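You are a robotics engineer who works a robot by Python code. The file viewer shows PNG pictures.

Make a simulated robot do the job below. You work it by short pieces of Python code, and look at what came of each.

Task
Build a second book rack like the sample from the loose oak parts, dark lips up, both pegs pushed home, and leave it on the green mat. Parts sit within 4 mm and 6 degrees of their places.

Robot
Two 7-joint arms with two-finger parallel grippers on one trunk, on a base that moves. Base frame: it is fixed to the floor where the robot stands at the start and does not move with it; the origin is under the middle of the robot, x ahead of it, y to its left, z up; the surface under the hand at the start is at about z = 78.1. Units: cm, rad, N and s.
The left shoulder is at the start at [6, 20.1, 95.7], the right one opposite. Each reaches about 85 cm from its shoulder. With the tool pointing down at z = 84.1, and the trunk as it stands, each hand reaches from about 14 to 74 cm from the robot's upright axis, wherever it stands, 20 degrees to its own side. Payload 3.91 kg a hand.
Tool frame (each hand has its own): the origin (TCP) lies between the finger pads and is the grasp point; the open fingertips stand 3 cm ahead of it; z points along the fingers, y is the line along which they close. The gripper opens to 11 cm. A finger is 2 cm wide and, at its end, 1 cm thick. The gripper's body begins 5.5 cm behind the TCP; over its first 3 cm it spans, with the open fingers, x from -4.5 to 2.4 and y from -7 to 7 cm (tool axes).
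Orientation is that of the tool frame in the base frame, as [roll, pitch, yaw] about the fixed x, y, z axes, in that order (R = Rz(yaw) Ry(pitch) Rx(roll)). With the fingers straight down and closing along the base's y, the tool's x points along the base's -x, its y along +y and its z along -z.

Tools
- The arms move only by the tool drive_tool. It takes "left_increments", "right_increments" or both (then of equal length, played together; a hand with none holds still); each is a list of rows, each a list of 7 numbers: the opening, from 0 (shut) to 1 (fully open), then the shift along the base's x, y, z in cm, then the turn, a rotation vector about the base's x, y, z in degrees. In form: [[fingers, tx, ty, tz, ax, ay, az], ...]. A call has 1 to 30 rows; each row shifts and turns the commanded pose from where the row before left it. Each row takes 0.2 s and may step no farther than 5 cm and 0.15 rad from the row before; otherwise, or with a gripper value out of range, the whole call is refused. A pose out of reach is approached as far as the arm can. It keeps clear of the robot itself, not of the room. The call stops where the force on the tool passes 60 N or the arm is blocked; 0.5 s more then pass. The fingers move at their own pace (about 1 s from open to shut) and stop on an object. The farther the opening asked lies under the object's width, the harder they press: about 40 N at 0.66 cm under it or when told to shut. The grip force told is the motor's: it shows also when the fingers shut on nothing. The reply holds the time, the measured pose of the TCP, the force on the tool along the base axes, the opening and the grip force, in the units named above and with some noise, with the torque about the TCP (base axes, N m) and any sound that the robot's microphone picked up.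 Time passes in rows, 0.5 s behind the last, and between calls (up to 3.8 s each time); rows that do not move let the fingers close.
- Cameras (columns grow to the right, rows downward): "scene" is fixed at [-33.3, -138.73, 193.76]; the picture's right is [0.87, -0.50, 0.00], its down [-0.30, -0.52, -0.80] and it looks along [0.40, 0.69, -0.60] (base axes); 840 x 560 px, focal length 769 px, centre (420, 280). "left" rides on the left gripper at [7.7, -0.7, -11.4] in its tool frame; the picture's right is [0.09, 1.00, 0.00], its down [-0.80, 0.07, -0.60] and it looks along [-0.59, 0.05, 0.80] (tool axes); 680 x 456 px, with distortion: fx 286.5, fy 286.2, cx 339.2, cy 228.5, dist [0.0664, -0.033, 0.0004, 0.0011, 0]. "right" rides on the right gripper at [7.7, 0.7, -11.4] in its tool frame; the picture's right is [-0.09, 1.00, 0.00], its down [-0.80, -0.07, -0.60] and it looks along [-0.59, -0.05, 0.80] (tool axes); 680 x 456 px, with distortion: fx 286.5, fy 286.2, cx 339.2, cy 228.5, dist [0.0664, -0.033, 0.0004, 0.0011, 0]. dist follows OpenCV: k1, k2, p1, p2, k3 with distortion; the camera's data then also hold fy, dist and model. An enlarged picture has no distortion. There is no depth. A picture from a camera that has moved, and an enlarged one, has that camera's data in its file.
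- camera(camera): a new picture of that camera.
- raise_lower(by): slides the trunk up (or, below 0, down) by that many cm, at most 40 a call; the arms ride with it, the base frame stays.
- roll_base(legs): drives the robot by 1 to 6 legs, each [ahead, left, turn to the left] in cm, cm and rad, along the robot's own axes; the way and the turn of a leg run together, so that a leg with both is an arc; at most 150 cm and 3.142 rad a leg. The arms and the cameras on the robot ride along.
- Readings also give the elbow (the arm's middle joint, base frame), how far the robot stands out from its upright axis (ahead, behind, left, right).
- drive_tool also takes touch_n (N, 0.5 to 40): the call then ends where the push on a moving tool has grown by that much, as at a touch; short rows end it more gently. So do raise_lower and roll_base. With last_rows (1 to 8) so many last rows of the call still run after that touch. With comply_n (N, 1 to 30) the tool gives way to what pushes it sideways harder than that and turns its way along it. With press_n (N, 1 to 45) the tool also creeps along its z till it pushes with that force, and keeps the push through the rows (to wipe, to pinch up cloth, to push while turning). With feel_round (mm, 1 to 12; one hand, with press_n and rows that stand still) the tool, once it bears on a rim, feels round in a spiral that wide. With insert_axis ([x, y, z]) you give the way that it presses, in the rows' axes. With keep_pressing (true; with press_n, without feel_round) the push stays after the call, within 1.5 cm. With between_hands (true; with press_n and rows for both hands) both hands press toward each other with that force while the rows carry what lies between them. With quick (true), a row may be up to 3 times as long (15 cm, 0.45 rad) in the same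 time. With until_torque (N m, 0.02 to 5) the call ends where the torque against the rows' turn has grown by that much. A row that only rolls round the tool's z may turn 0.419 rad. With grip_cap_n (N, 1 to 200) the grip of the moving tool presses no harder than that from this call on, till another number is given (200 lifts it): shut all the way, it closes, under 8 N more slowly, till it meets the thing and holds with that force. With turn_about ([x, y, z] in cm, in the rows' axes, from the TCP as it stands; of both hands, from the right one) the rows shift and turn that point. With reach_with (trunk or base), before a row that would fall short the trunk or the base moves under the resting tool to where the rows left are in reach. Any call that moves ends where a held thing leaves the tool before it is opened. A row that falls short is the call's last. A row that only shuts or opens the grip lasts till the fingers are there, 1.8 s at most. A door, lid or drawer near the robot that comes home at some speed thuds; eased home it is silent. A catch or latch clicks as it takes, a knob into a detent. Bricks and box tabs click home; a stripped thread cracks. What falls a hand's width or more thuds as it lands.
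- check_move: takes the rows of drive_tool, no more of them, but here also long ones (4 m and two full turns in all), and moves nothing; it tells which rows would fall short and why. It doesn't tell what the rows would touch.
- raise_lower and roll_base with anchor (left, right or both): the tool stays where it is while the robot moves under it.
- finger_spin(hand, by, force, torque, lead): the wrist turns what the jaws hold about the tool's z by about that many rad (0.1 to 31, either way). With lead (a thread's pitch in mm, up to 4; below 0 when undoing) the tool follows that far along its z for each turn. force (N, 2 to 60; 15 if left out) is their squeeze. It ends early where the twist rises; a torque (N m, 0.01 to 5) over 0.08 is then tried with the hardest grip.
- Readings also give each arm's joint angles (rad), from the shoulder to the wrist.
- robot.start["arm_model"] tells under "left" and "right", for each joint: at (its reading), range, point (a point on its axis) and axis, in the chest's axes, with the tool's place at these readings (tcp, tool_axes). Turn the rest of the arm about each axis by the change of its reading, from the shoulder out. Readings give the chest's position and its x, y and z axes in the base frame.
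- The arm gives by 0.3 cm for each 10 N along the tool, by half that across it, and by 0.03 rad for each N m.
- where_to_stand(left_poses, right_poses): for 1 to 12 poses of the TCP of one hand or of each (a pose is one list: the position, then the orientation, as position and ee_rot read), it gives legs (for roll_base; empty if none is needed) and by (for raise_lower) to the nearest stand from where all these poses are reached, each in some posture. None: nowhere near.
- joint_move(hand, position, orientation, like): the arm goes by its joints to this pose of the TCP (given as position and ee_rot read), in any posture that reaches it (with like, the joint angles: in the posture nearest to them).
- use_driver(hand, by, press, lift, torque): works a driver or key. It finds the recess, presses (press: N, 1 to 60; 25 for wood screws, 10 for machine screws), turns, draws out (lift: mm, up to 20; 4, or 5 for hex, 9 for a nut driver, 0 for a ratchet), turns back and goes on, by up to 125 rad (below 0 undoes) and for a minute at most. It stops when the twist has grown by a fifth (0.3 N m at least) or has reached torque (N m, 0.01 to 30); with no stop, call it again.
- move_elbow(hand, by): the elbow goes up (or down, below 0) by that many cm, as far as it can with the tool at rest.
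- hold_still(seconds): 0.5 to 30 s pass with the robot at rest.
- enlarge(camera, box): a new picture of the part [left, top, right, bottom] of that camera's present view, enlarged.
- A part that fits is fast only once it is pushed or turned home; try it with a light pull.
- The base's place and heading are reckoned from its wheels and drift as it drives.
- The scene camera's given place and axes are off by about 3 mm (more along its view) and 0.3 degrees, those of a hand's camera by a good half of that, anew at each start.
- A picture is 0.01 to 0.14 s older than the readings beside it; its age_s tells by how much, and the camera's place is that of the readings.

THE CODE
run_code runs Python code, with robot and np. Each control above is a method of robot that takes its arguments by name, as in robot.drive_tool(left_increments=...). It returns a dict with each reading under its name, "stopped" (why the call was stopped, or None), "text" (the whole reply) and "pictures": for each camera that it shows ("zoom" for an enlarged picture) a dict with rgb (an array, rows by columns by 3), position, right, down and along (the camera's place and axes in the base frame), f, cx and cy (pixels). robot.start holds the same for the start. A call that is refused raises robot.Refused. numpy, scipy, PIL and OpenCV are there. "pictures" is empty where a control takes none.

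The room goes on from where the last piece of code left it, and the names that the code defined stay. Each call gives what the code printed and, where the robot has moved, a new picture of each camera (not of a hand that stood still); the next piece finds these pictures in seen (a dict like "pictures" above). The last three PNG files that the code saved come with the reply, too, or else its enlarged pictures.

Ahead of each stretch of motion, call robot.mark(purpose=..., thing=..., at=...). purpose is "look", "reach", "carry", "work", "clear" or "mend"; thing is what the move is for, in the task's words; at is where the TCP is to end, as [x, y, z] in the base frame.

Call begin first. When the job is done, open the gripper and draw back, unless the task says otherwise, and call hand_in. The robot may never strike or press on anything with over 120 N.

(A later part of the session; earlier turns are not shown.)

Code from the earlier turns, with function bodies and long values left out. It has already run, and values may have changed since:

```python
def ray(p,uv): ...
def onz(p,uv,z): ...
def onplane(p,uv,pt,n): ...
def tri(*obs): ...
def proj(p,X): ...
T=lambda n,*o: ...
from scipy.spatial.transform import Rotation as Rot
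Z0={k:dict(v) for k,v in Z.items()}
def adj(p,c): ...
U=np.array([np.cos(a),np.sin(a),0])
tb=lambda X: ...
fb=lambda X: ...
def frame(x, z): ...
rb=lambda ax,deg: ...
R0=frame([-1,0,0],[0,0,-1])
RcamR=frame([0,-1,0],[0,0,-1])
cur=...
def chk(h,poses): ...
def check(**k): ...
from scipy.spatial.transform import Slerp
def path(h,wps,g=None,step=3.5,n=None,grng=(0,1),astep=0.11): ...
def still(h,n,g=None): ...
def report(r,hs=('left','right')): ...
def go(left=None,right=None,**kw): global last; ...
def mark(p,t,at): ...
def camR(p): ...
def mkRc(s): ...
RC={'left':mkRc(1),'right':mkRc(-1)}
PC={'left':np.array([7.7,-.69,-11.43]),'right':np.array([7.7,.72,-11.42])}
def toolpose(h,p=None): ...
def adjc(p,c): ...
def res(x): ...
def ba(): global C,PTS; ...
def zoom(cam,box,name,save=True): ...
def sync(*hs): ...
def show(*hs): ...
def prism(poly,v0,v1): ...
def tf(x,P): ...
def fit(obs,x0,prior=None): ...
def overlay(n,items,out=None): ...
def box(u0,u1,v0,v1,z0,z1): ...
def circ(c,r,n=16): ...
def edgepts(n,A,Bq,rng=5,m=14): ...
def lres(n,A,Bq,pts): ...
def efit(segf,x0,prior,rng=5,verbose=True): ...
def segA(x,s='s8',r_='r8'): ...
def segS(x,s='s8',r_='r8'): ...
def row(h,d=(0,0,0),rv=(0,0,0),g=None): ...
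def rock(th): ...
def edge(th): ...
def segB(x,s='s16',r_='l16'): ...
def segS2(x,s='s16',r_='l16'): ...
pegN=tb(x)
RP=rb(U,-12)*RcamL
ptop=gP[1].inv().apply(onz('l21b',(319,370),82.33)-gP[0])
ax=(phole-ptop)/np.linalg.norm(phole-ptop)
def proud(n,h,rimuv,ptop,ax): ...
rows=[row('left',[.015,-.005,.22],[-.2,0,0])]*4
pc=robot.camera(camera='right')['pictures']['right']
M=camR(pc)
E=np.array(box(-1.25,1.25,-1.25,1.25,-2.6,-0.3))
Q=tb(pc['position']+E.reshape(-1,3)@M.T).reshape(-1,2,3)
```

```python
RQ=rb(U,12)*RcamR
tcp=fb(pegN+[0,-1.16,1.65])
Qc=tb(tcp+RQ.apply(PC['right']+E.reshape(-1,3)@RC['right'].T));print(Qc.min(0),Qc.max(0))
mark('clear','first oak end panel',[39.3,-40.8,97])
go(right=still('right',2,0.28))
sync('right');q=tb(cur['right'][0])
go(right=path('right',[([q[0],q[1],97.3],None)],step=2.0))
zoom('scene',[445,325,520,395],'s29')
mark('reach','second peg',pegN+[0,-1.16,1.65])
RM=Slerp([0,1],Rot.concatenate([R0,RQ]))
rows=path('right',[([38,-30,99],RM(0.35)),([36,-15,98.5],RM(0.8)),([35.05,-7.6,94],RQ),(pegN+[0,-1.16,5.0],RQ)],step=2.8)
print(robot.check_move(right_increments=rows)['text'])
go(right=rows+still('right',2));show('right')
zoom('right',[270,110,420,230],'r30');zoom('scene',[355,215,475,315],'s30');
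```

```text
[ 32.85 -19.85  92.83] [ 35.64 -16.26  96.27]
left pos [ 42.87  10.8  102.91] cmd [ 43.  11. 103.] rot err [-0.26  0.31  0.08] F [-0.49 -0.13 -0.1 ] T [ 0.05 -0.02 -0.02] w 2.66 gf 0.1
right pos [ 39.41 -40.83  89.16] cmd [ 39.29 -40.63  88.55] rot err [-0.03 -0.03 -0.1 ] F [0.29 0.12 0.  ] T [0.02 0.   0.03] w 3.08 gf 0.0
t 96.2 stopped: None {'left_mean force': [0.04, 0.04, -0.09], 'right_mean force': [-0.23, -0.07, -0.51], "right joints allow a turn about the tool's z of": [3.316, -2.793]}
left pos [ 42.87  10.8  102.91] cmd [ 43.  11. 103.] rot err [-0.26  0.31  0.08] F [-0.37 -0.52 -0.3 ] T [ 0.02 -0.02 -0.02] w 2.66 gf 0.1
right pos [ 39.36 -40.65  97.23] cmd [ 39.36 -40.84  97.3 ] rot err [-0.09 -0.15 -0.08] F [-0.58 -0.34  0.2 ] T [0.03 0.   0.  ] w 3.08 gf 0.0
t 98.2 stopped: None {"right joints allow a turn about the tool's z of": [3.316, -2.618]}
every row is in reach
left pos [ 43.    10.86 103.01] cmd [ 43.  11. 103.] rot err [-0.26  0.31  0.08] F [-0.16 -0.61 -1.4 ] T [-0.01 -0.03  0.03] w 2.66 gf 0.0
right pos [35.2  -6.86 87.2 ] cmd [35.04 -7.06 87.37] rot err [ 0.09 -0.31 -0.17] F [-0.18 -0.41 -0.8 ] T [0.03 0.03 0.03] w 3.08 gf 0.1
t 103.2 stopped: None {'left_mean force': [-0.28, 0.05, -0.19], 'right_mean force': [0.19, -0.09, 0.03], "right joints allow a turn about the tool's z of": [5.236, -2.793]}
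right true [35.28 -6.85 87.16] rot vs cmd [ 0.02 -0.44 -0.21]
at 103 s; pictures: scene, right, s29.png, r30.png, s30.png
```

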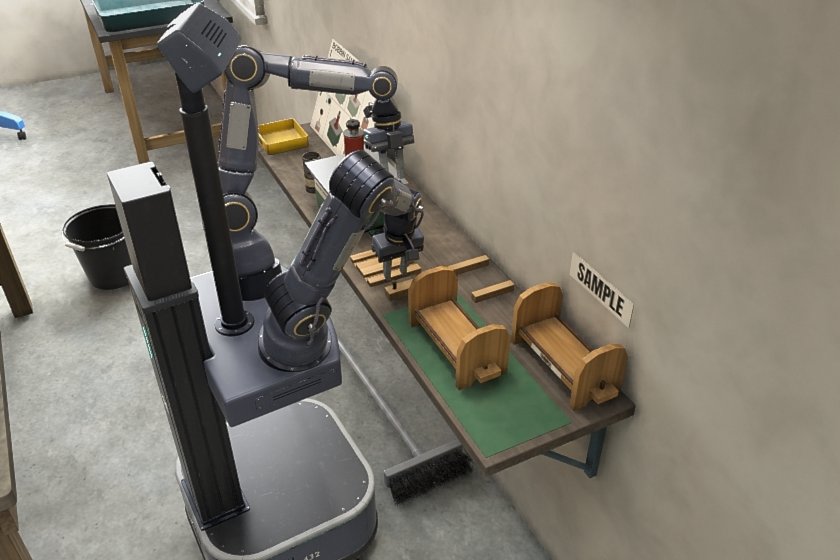

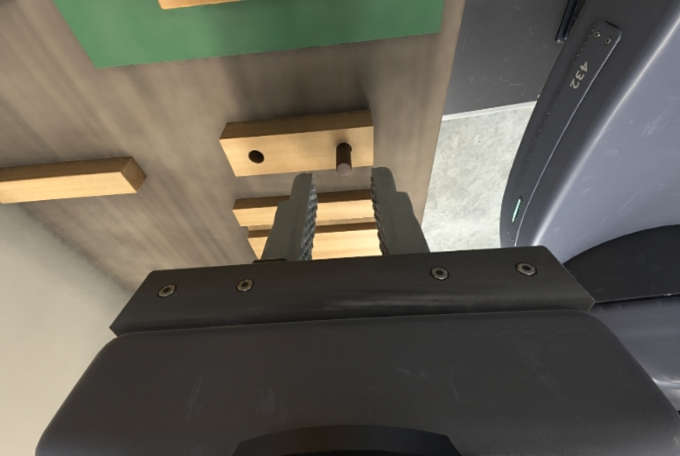

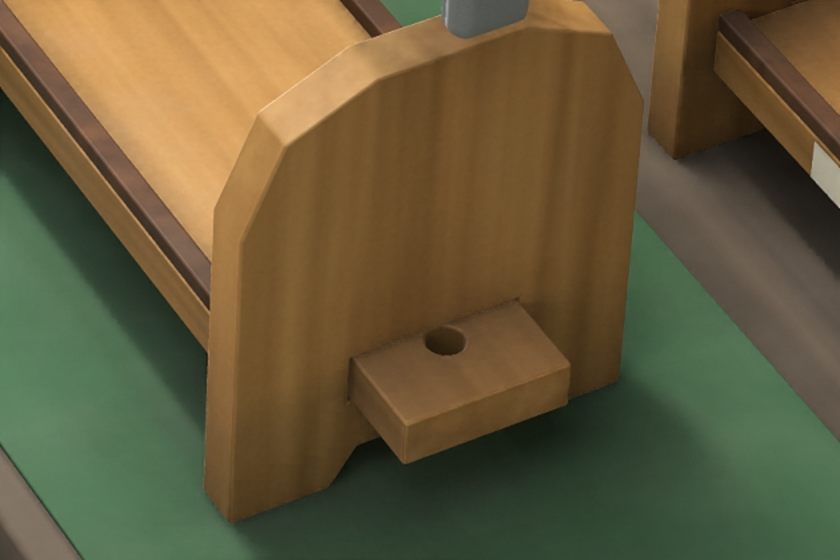

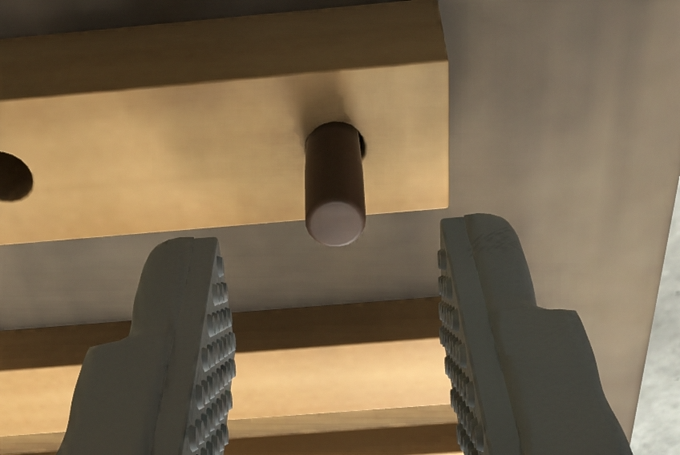

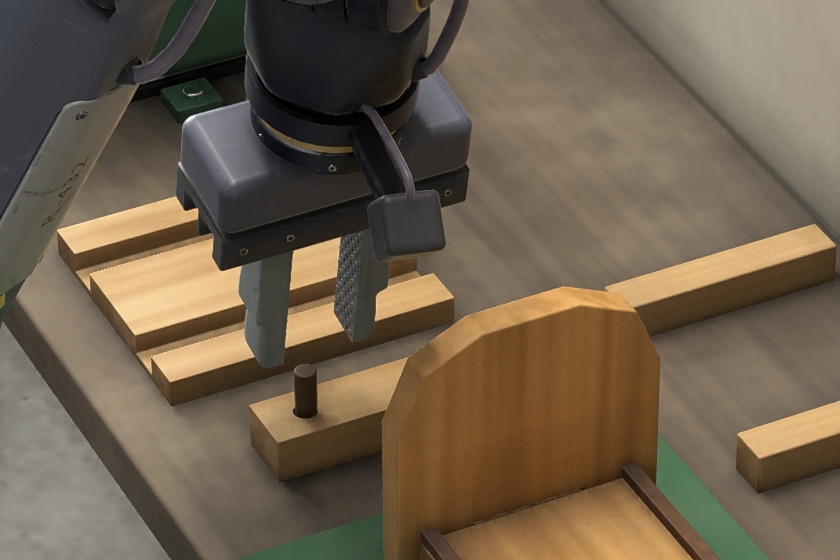

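```python
p,R=toolpose('right');print(tb(p))
print('top',tb(onz('r30',(336,222),82.33)),'hole',tb(onz('r30',(336,147),80.17)),'hole2',tb(onz('r30',(2,176),80.17)))
for uv in[(448,61),(448,208)]: print(tb(onz('r30',uv,80.17)))
for uv in[(217,237),(441,218),(236,362),(447,350)]:
    print(uv,R.inv().apply(onplane('r30',uv,p+R.apply([0,0,3]),R.apply([0,0,1]))-p))
for y in(-1.62,1.62): print(proj('s30',[p+R.apply([x,y,3]) for x in(-1,1)]))
print(proj('s30',fb(pegN)))
zoom('right',[210,95,390,190],'r30b');
```

```text
[35.28 -6.85 87.16]
top [35.25 -6.13 82.33] hole [35.2  -6.11 80.17] hole2 [41.18 -6.1  80.17]
[33.24 -7.55 80.17]
[33.25 -4.62 80.17]
(217, 237) [ 1.08 -1.61  3.  ]
(441, 218) [1.09 1.63 3.  ]
(236, 362) [-1.05 -1.62  3.  ]
(447, 350) [-1.12  1.67  3.  ]
[[337.97 310.6 ]
 [357.73 342.77]]
[[269.15 331.2 ]
 [288.59 363.69]]
[[305.54 369.34]]
at 103 s; pictures: r30b.png
```

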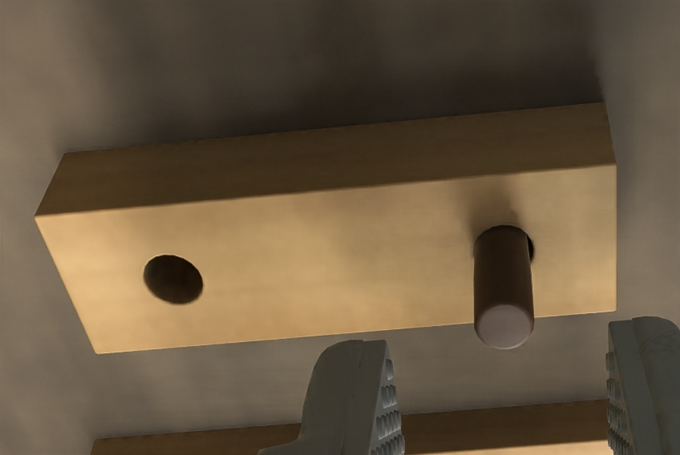

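```python
for z in(79.97,80.07,80.17):
    c=np.array([tb(onz('r30b',uv,z)) for uv in[(34,216),(615,165),(96,354),(616,311),(173,279),(504,251)]]);print(z,c[0,0]-c[1,0],c[2,0]-c[3,0],c[4,0]-c[5,0],c[5])
c=np.array([tb(onz('l20b',uv,80.17)) for uv in[(85,94),(398,119),(105,171),(386,194)]]);print(c[1,0]-c[0,0],c[3,0]-c[2,0])
sync('right')
go(right=path('right',[([35.2,-7.15,85.6],RQ),([35.2,-7.2,83.95],RQ)],step=0.9,g=0.19)+still('right',2,0.19),touch_n=4);show('right')
zoom('right',[280,130,400,230],'r31a');zoom('scene',[360,235,450,310],'s31');
```

```text
79.97 9.986247926919347 10.002134515046393 6.024496628279557 [35.22 -5.96 79.97]
80.07 9.927040616918376 9.942833015300181 5.98877808392929 [35.22 -6.03 80.07]
80.17 9.867833306917376 9.883531515553948 5.953059539579023 [35.21 -6.1  80.17]
9.977836756325537 10.05555699158991
left pos [ 43.    10.86 103.  ] cmd [ 43.  11. 103.] rot err [-0.26  0.31  0.08] F [-0.07 -0.51  0.  ] T [-0.02 -0.    0.  ] w 2.66 gf 0.1
right pos [35.04 -7.3  84.05] cmd [35.2  -7.2  83.95] rot err [0.32 0.43 0.16] F [ 0.28  0.42 -0.7 ] T [ 0.01  0.01 -0.01] w 2.05 gf 0.1
t 105.5 stopped: None {'left_mean force': [0.14, 0.19, 0.06], 'right_mean force': [-0.14, -0.01, -0.15], "right joints allow a turn about the tool's z of": [5.236, -2.793]}
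right true [35.04 -7.28 84.01] rot vs cmd [0.22 0.52 0.26]
at 106 s; pictures: scene, right, r31a.png, s31.png
```

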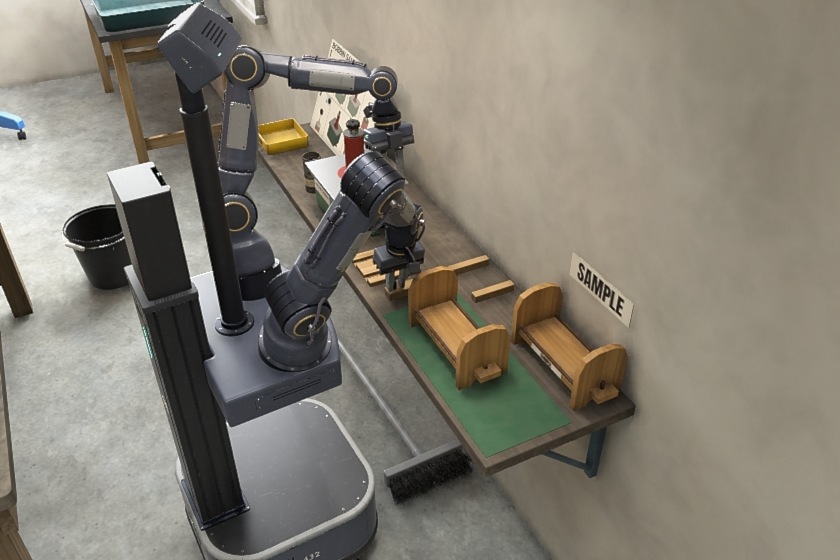

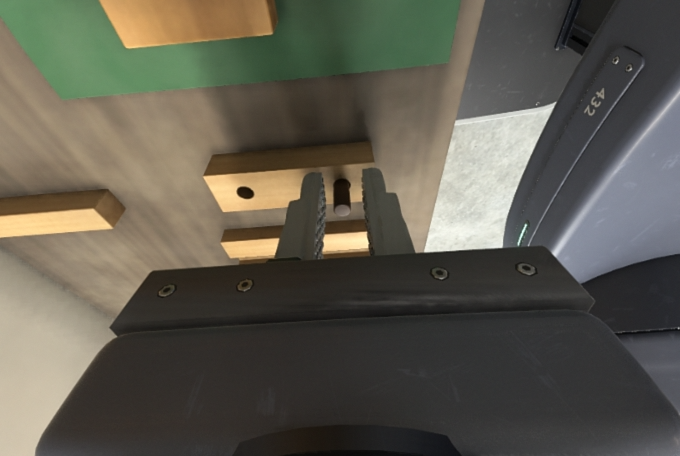

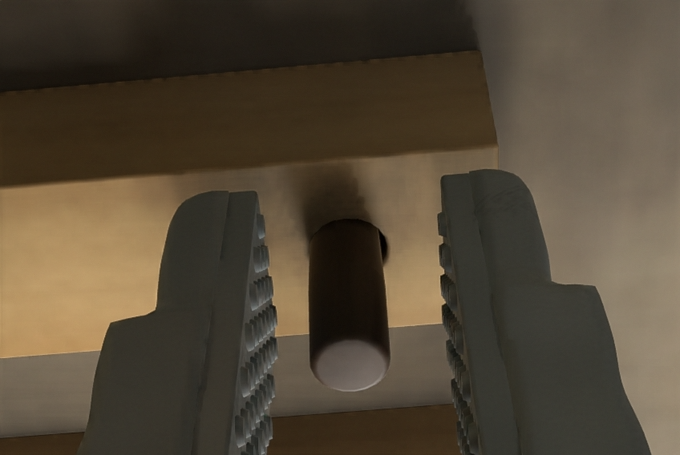

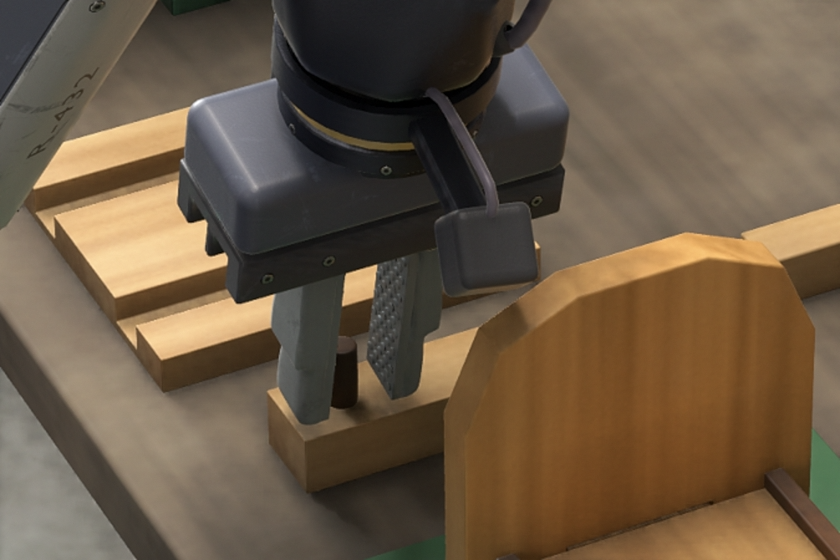

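```python
go(right=still('right',3,0.0));show('right')
zoom('right',[280,130,400,230],'r31b');gQ=toolpose('right')
mark('carry','second peg',[39.2,-43.6,89])
go(right=[row('right',[0,0,d]) for d in(.15,.3,.4,.5,.5,.5,.5)],touch_n=8);show('right')
zoom('right',[280,110,400,230],'r32');zoom('scene',[370,255,425,300],'s32');
```

```text
left pos [ 43.    10.86 103.  ] cmd [ 43.  11. 103.] rot err [-0.26  0.31  0.08] F [ 0.58  0.43 -0.1 ] T [0.01 0.01 0.  ] w 2.66 gf 0.1
right pos [35.07 -7.25 84.1 ] cmd [35.2  -7.2  83.95] rot err [0.32 0.31 0.13] F [ 0.73 -0.56  0.3 ] T [ 0.   -0.02 -0.01] w 0.82 gf 40.1
t 106.5 stopped: None {'left_mean force': [0.11, -0.16, -0.02], 'right_mean force': [0.79, -0.04, 0.31], "right joints allow a turn about the tool's z of": [5.236, -2.793]}
right true [35.07 -7.23 84.07] rot vs cmd [0.23 0.49 0.24]
left pos [ 43.    10.86 103.  ] cmd [ 43.  11. 103.] rot err [-0.26  0.31  0.08] F [-0.53  0.47  0.3 ] T [-0.02 -0.02  0.  ] w 2.66 gf 0.0
right pos [34.97 -7.44 86.87] cmd [35.2 -7.2 86.8] rot err [0.32 0.43 0.16] F [-0.87 -0.45 -0.5 ] T [ 0.03  0.01 -0.03] w 0.82 gf 39.6
t 108.3 stopped: None {"right joints allow a turn about the tool's z of": [5.236, -2.793]}
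right true [35.01 -7.26 86.76] rot vs cmd [0.23 0.45 0.22]
at 108 s; pictures: scene, right, r31b.png, r32.png, s32.png
```

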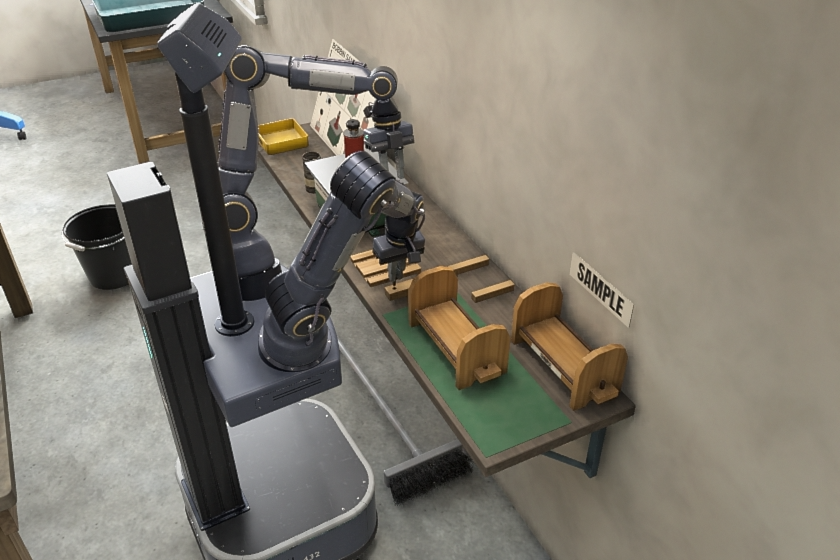

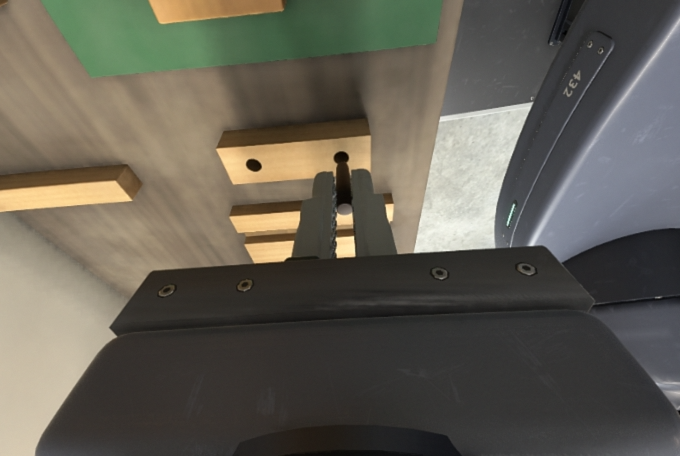

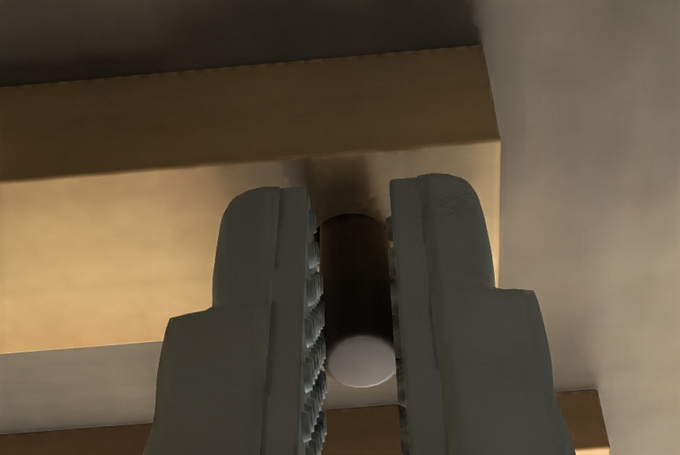

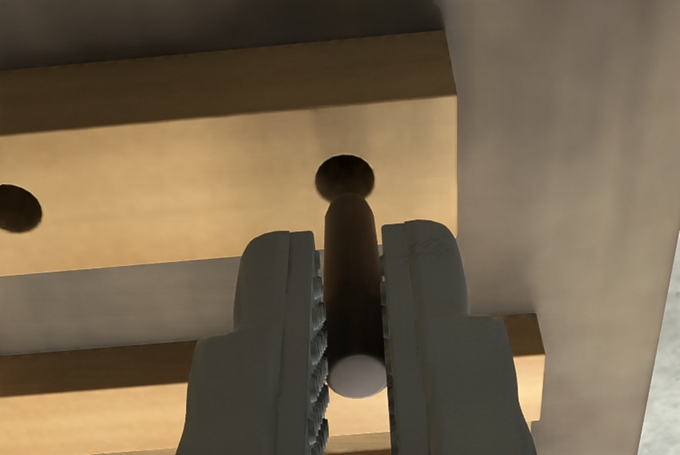

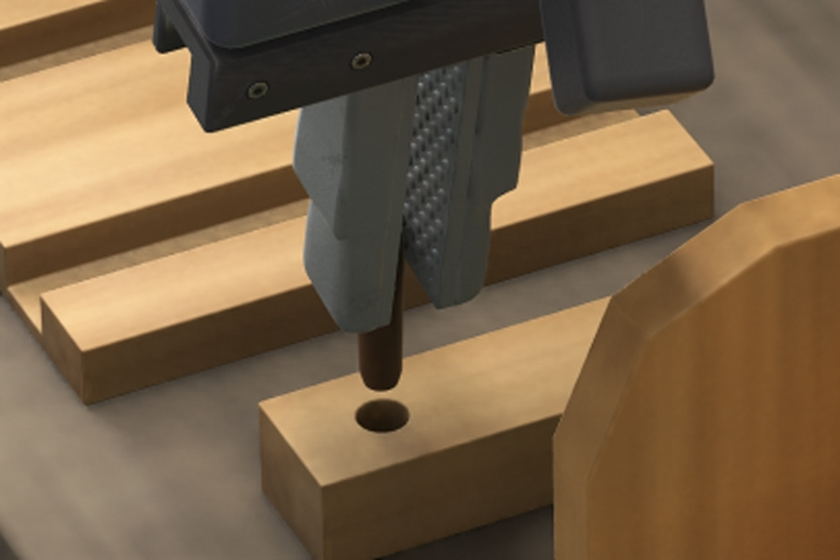

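```python
print(tb(onz('s29',(445,341),82.62)))
rows=path('right',[([35.3,-7.8,94],RQ),([36,-12.5,100.3],RQ),([37,-20,101.5],RQ),([38.8,-39.5,101.5],RQ),([39.2,-45.2,98.5],RQ),([39.2,-45,93],RQ),([39.2,-43.8,89.1],RQ)],step=2.5)
print(len(rows))
go(right=rows+still('right',2));show('right')
zoom('right',[275,110,405,230],'r33');zoom('scene',[450,325,520,395],'s33');
```

```text
[ 39.18 -41.94  82.62]
27
left pos [ 42.92  10.86 102.94] cmd [ 43.  11. 103.] rot err [-0.2   0.31  0.08] F [0.4  0.02 0.5 ] T [-0.01  0.02  0.01] w 2.66 gf 0.1
right pos [ 38.99 -44.13  89.16] cmd [ 39.2 -43.8  89.1] rot err [0.32 0.43 0.16] F [ 0.12 -0.39  0.4 ] T [-0.03  0.01  0.  ] w 0.82 gf 40.2
t 114.6 stopped: None {'left_mean force': [0.15, 0.11, 0.08], 'right_mean force': [-0.04, 0.1, -0.29], "right joints allow a turn about the tool's z of": [6.109, -0.873]}
right true [ 39.08 -44.05  89.33] rot vs cmd [0.35 0.61 0.24]
at 115 s; pictures: scene, right, r33.png, s33.png
```

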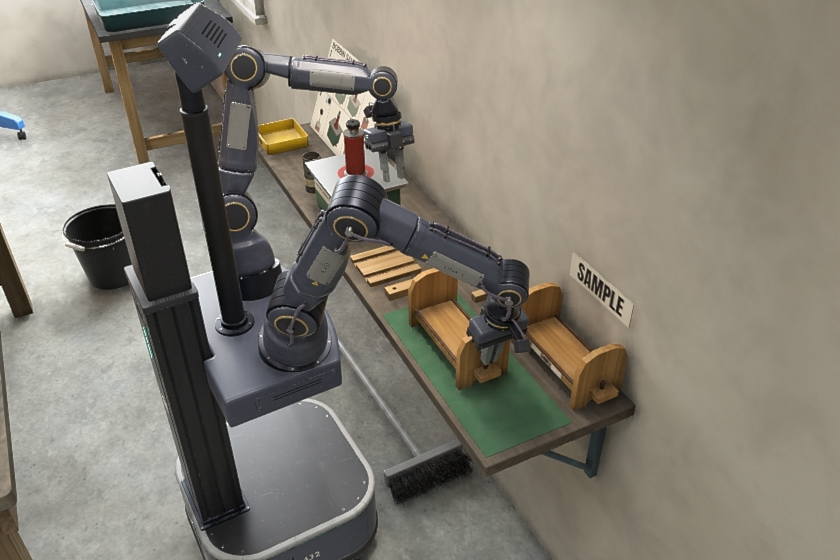

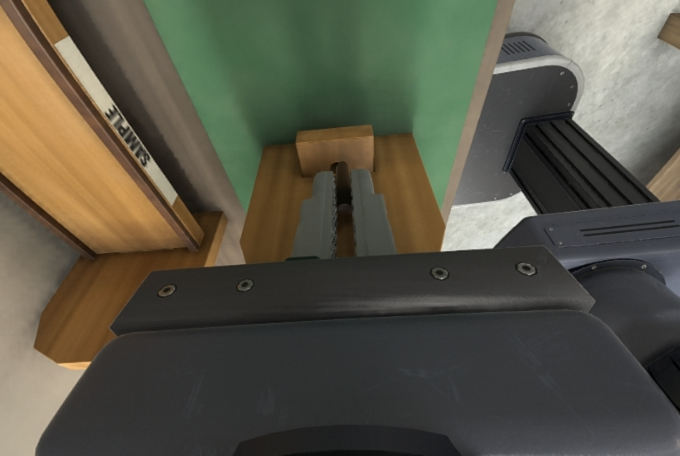

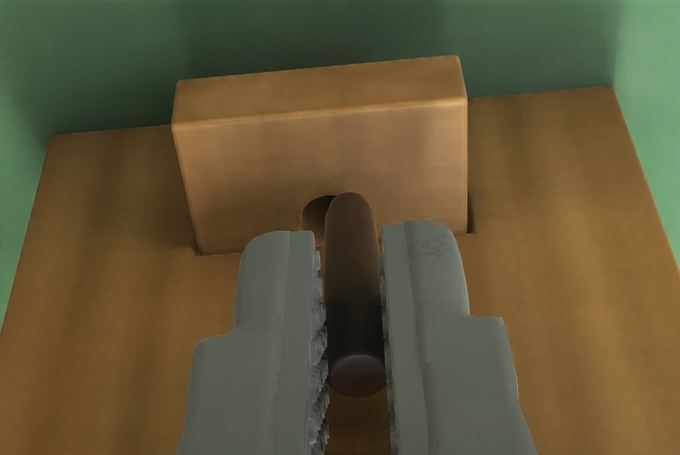

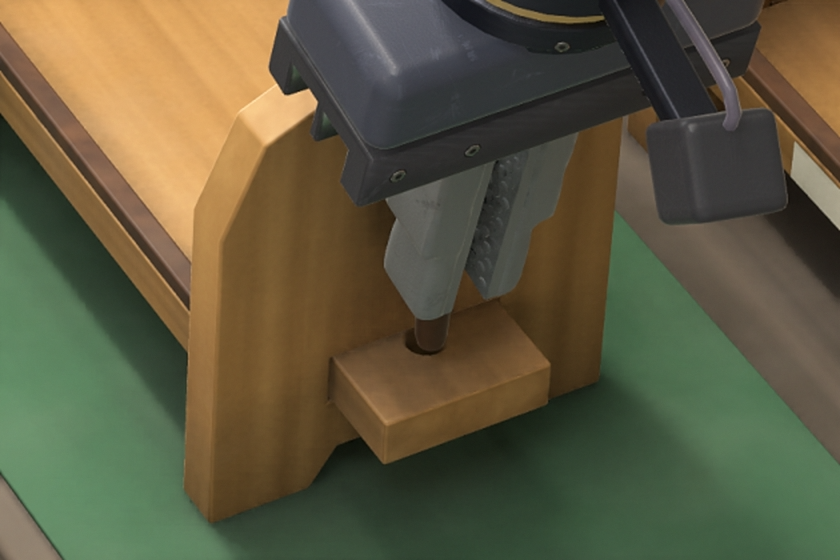

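```python
p,R=toolpose('right',Z0['r33'])
qtop=gQ[1].inv().apply(onz('r31b',(361,360),82.28)-gQ[0]);qh=gQ[1].inv().apply(onz('r31b',(353,243),80.12)-gQ[0]);axq=(qh-qtop)/np.linalg.norm(qh-qtop);print(qtop,qh)
for z in(82.5,82.6,82.7,82.8):
    c=np.array([tb(onz('r33',uv,z)) for uv in[(171,126),(468,99),(200,255),(468,233),(333,219)]]);print(z,'width',c[0,0]-c[1,0],'hole',c[4],'face',c[2:4,1],'end',c[:2,1],'mid u',c[:4,0].mean())
c=np.array([tb(onz('r33',uv,78.15)) for uv in[(51,135),(611,85)]]);print(c)
for L in(0,2.16,4.0):
    q=p+R.apply(qtop+axq*L);print(L,tb(q),proj('r33',q),proj('s33',q))
print('holder hole vs tcp',tb(onz('r32',(345,179),80.1)-toolpose('right',Z0['r32'])[0]))
```

```text
[-0.81 -0.01  2.  ] [-0.3  -0.05  4.1 ]
82.5 width 5.032985626488667 hole [ 39.37 -41.89  82.5 ] face [-41.32 -41.3 ] end [-44.1 -44.1] mid u 39.42200065309598
82.6 width 5.002410085086652 hole [ 39.37 -41.96  82.6 ] face [-41.4  -41.38] end [-44.16 -44.17] mid u 39.417865625483515
82.7 width 4.971834543684622 hole [ 39.37 -42.04  82.7 ] face [-41.48 -41.46] end [-44.22 -44.23] mid u 39.413730597871066
82.8 width 4.941259002282607 hole [ 39.36 -42.11  82.8 ] face [-41.56 -41.54] end [-44.29 -44.29] mid u 39.40959557025862
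[[ 45.39 -41.46  78.15]
 [ 33.42 -41.44  78.15]]
0 [ 39.06 -42.84  87.55] [[357.51 375.79]] [[448.25 223.16]]
2.16 [ 39.08 -42.88  85.39] [[350.83 278.08]] [[445.38 286.4 ]]
4.0 [ 39.09 -42.92  83.55] [[345.93 206.29]] [[442.98 339.48]]
holder hole vs tcp [ 0.02  1.19 -6.66]
at 115 s; pictures: none, as the robot has not moved
```

```python
mark('work','second peg into the right tenon',[39.4,-43.2,86.0])
rows=[row('right',[.1,.27,-.15]),row('right',[.13,.33,-.25]),row('right',[.09,.24,-.3])]
r=go(right=rows+still('right',2),touch_n=4);show('right')
zoom('right',[275,110,405,230],'r34');zoom('scene',[460,345,510,390],'s34');
```

```text
left pos [ 42.92  10.85 102.94] cmd [ 43.  11. 103.] rot err [-0.2   0.31  0.08] F [-0.24 -1.02  1.  ] T [ 0.01 -0.04  0.01] w 2.66 gf 0.1
right pos [ 39.34 -43.13  88.44] cmd [ 39.52 -42.96  88.4 ] rot err [0.32 0.43 0.16] F [-0.19 -0.21  0.5 ] T [-0.    0.01  0.01] w 0.82 gf 40.3
t 115.8 stopped: None {'left_mean force': [-0.3, 0.08, 0.25], 'right_mean force': [-0.2, -1.18, 0.36], "right joints allow a turn about the tool's z of": [6.109, -0.873]}
right true [ 39.4  -43.09  88.51] rot vs cmd [0.28 0.63 0.33]
at 116 s; pictures: scene, right, r34.png, s34.png
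```

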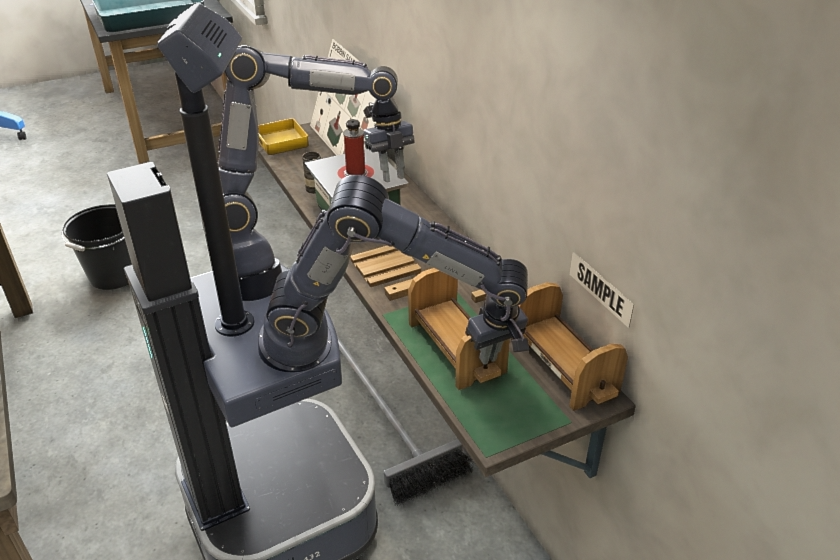

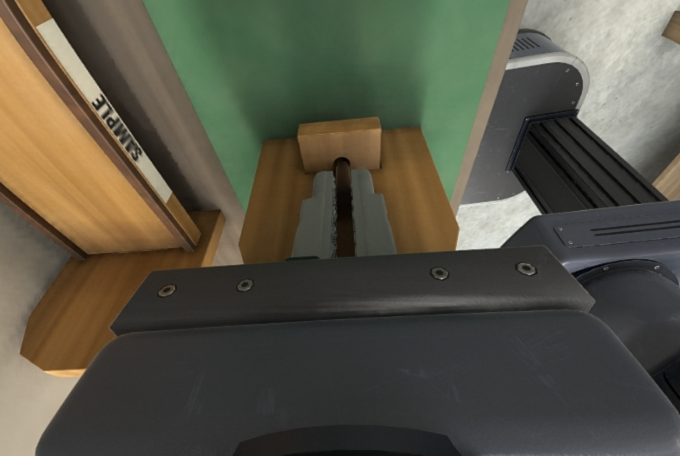

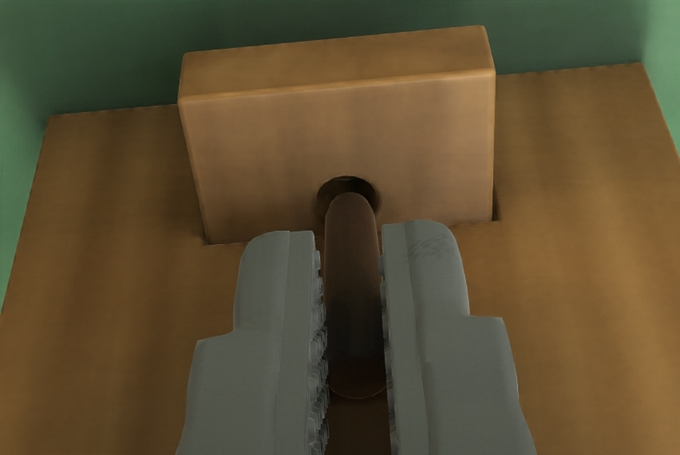

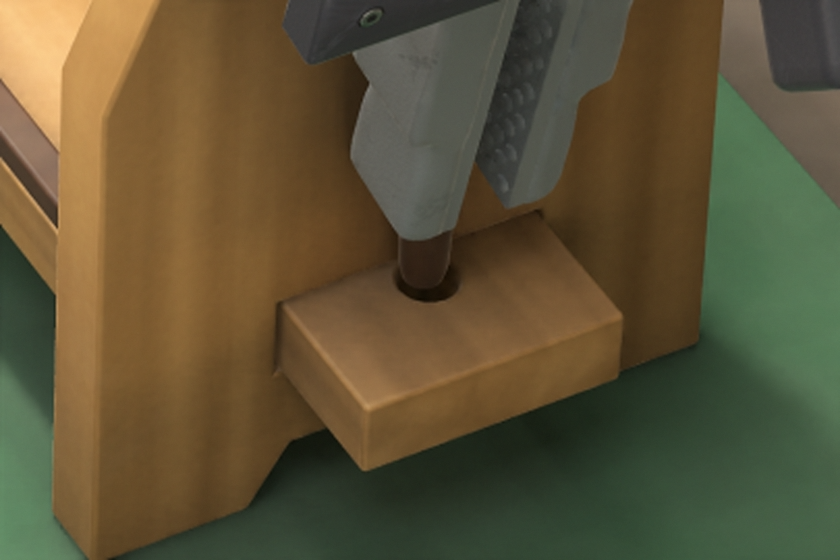

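```python
rows=[row('right',[.03,-.06,-.15]),row('right',[.01,-.04,-.25])]+[row('right',[0,0,-.25])]*8
r=go(right=rows+still('right',3),touch_n=28);show('right')
zoom('right',[275,130,405,250],'r35');zoom('scene',[460,345,510,390],'s35');
```

```text
left pos [ 42.91  10.9  102.92] cmd [ 43.  11. 103.] rot err [-0.26  0.31  0.08] F [ 0.14 -0.59 -0.5 ] T [ 0.   -0.02  0.02] w 2.66 gf 0.1
right pos [ 39.5  -43.26  86.68] cmd [ 39.56 -43.06  86.  ] rot err [0.43 0.31 0.25] F [-1.72 -3.01 13.2 ] T [0.13 0.03 0.06] w 0.88 gf 39.6
t 118.6 stopped: None {'left_mean force': [0.16, 0.19, -0.29], 'right_mean force': [-1.46, -2.93, 15.89], "right joints allow a turn about the tool's z of": [6.109, -0.873]}
right true [ 39.38 -43.2   86.7 ] rot vs cmd [0.23 0.3  0.34]
at 119 s; pictures: scene, right, r35.png, s35.png
```

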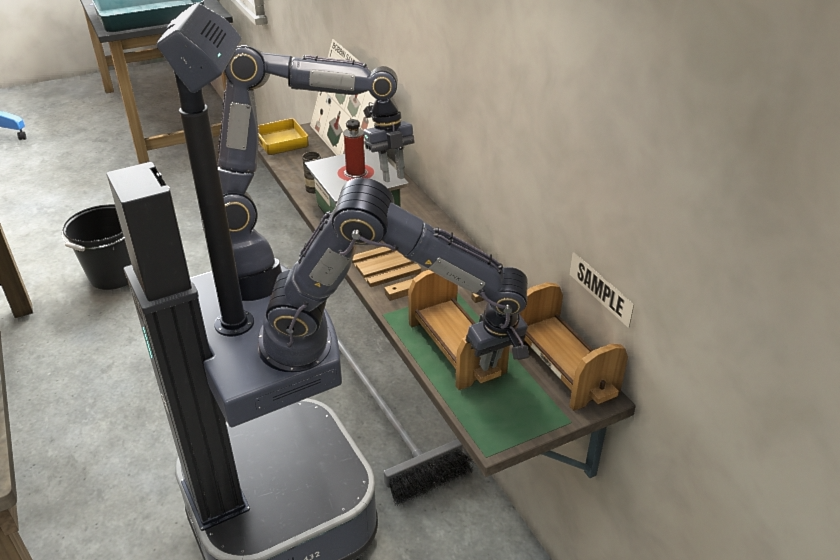

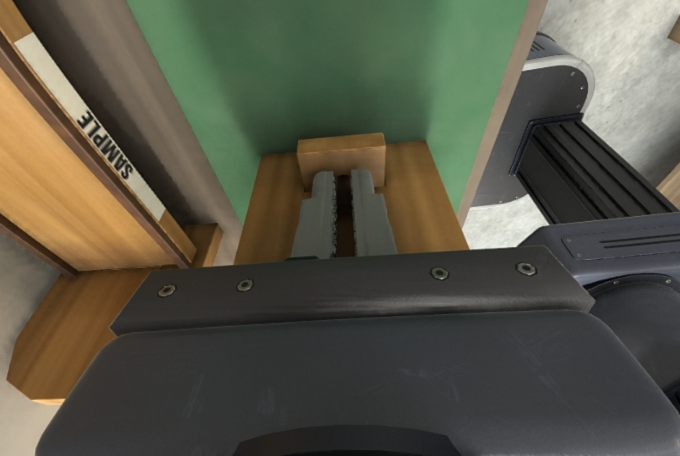

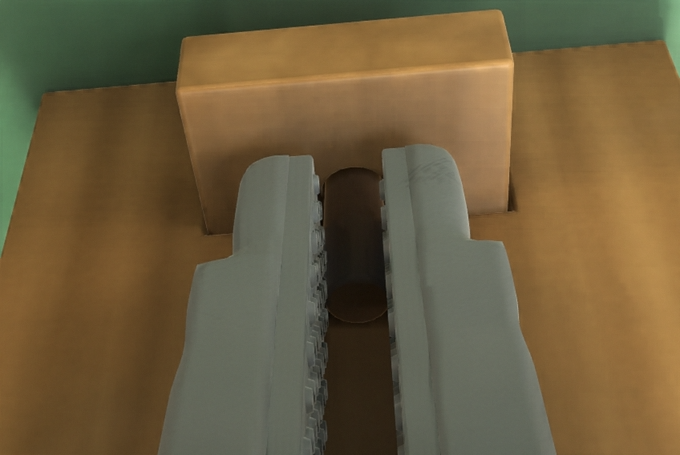

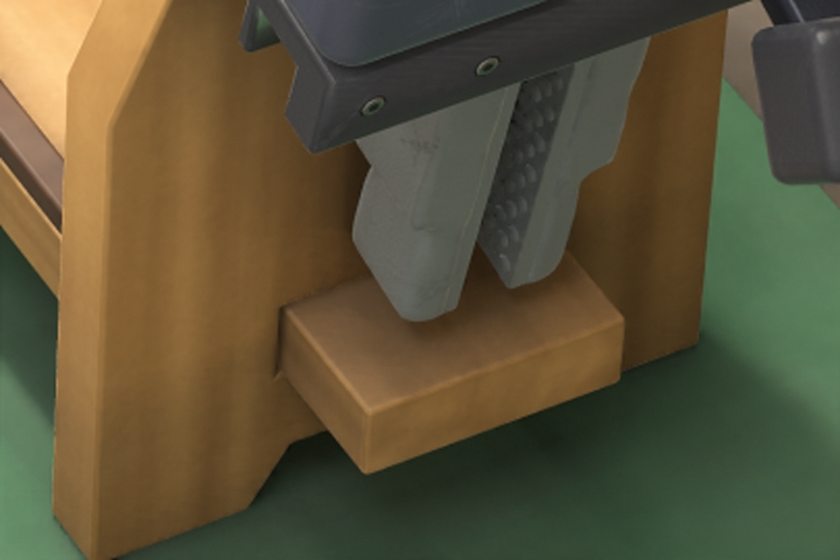

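```python
print('proud',proud('r35','right',(352,167),qtop,axq))
rows=[row('right',[-.01,-.012,-.18],[-.04,0,0])]*5
r=go(right=rows+still('right',3),touch_n=30);show('right')
zoom('right',[275,130,405,250],'r36');zoom('scene',[460,345,510,390],'s36');
```

```text
proud 2.370000000000001
left pos [ 42.95  10.92 102.98] cmd [ 43.  11. 103.] rot err [-0.26  0.31  0.08] F [ 0.65 -0.86 -0.4 ] T [ 0.01 -0.01  0.03] w 2.66 gf 0.0
right pos [ 39.4  -43.12  85.73] cmd [ 39.51 -43.12  85.1 ] rot err [0.4  0.03 0.42] F [-3.06 -0.68 14.  ] T [0.2  0.08 0.06] w 0.88 gf 39.7
t 120.4 stopped: None {'left_mean force': [0.18, -0.06, 0.29], 'right_mean force': [-2.01, -0.02, 13.82], "right joints allow a turn about the tool's z of": [6.109, -0.873], 'heard': 'snap'}
right true [ 39.48 -43.09  85.82] rot vs cmd [0.28 0.12 0.38]
at 120 s; pictures: scene, right, r36.png, s36.png
```

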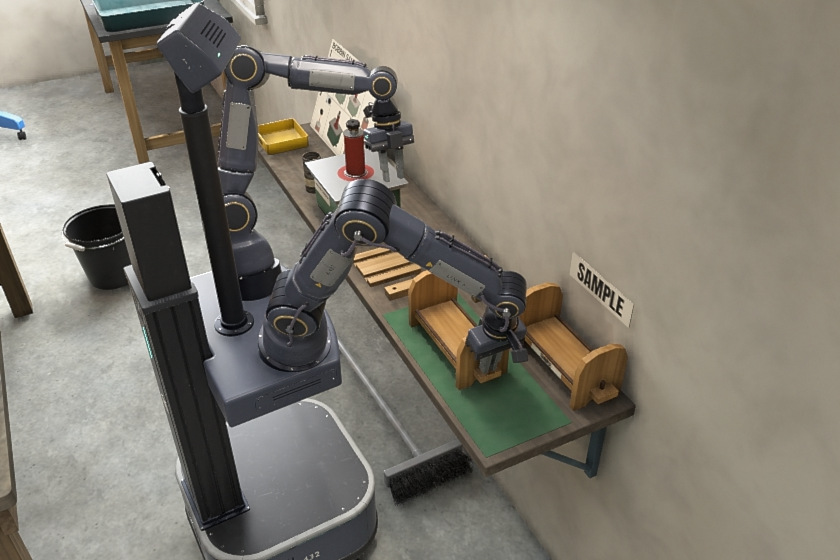

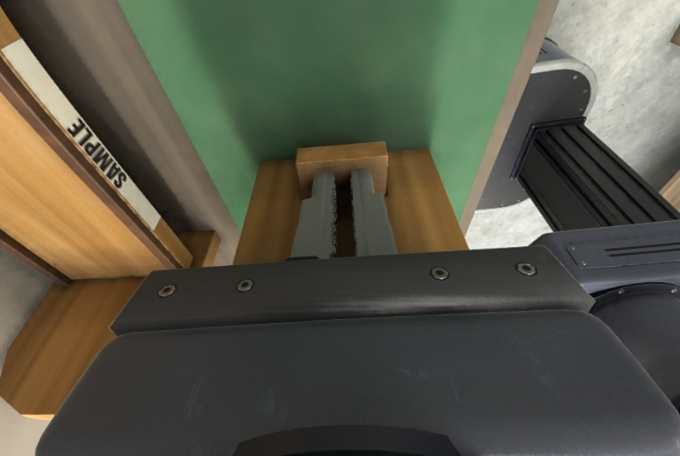

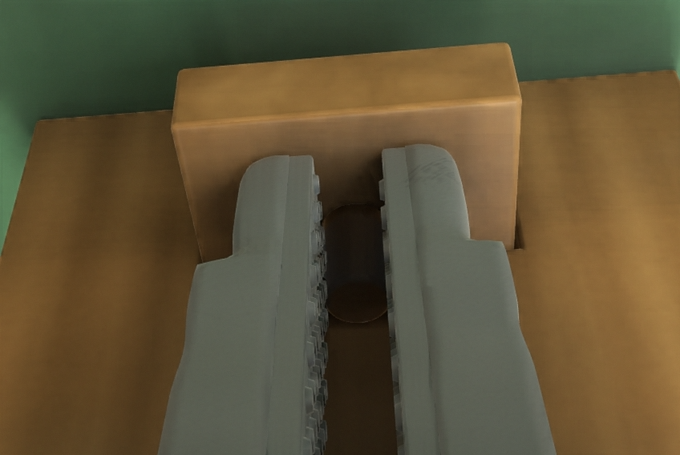

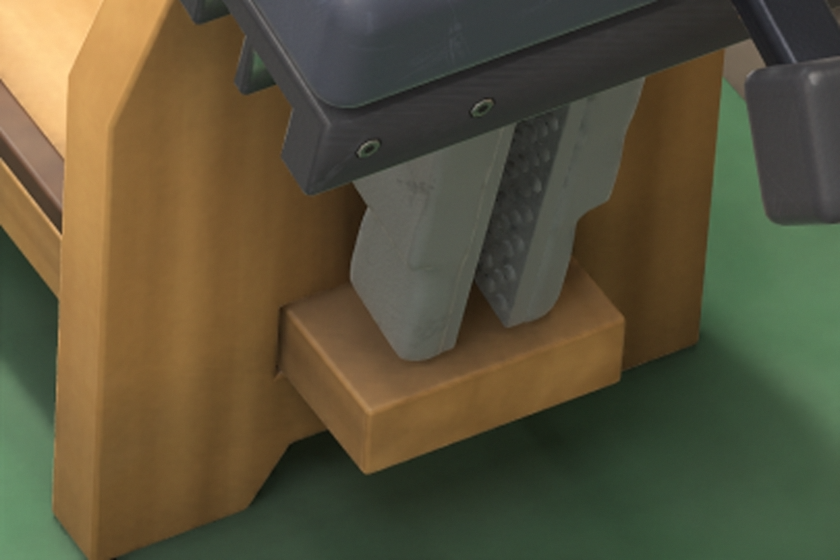

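```python
print('proud',proud('r36','right',(353,204),qtop,axq))
mark('work','light pull on the second peg',[39.45,-43.15,86.0])
r=go(right=[row('right',[0,0,.2])]*4+still('right',3));show('right')
zoom('right',[275,130,405,250],'r37');
```

```text
proud 1.4900000000000004
left pos [ 42.91  10.75 102.99] cmd [ 43.  11. 103.] rot err [-0.2   0.31  0.08] F [0.49 0.23 0.  ] T [-0.    0.03 -0.01] w 2.66 gf 0.0
right pos [ 39.3 -43.2  85.9] cmd [ 39.51 -43.12  85.9 ] rot err [0.12 0.15 0.21] F [-0.68 -0.34 -2.2 ] T [ 0.   -0.07  0.01] w 0.88 gf 40.1
t 121.9 stopped: None {'left_mean force': [-0.02, -0.15, 0.08], 'right_mean force': [0.02, -0.15, -2.01], "right joints allow a turn about the tool's z of": [6.109, -0.873]}
right true [ 39.22 -43.13  85.83] rot vs cmd [-0.06  0.09  0.42]
at 122 s; pictures: scene, r37.png
```

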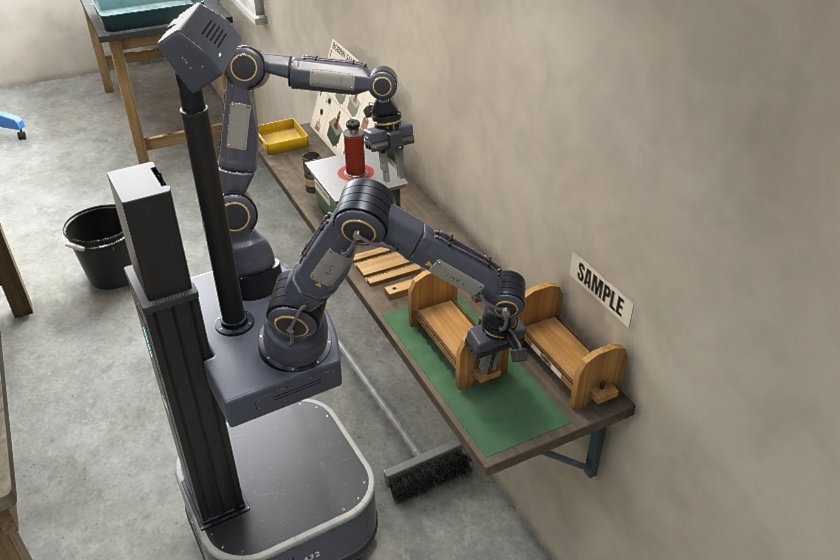

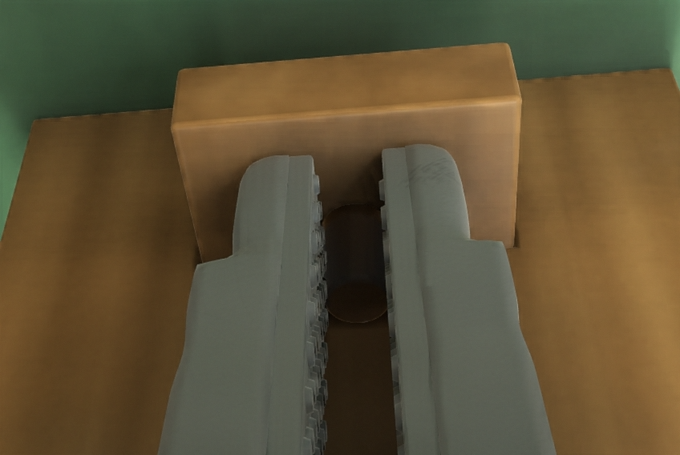

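```python
mark('clear','book rack',[39.4,-48,104])
go(right=[row('right',[0,0,-.1])]+still('right',2,0.24))
go(right=path('right',[([39.5,-44.3,88.3],RQ),([39.4,-46.5,95],RQ),([39.4,-48,104],RQ)],step=2.5,g=1.0,grng=(0.4,1)));show()
zoom('scene',[445,320,525,395],'s38');zoom('scene',[560,340,640,415],'s38s');zoom('left',[270,170,390,270],'l38');
```

```text
left pos [ 42.9   10.76 102.97] cmd [ 43.  11. 103.] rot err [-0.2   0.31  0.08] F [-0.89 -0.15  0.3 ] T [-0.01  0.01 -0.01] w 2.66 gf 0.0
right pos [ 39.3  -43.21  85.91] cmd [ 39.51 -43.12  85.8 ] rot err [0.12 0.26 0.23] F [0.23 1.12 0.6 ] T [-0.01 -0.03  0.  ] w 2.65 gf 0.1
t 123.0 stopped: None {'left_mean force': [-0.42, 0.14, -0.36], 'right_mean force': [0.04, 0.16, -0.02], "right joints allow a turn about the tool's z of": [6.109, -0.873]}
left pos [ 42.91  10.76 102.96] cmd [ 43.  11. 103.] rot err [-0.2   0.31  0.08] F [-0.5  -0.03  0.4 ] T [-0.    0.04  0.01] w 2.66 gf 0.1
right pos [ 39.12 -47.98 104.14] cmd [ 39.4 -48.  104. ] rot err [0.03 0.43 0.16] F [0.48 0.33 0.3 ] T [ 0.05  0.01 -0.02] w 11.0 gf 0.1
t 125.7 stopped: None {"right joints allow a turn about the tool's z of": [5.236, -0.873]}
left true [ 42.9   10.98 103.  ] rot vs cmd [-0.33  0.29  0.13]
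right true [ 39.2  -47.94 104.11] rot vs cmd [-0.13  0.49  0.19]
at 126 s; pictures: scene, right, s38.png, s38s.png, l38.png
```

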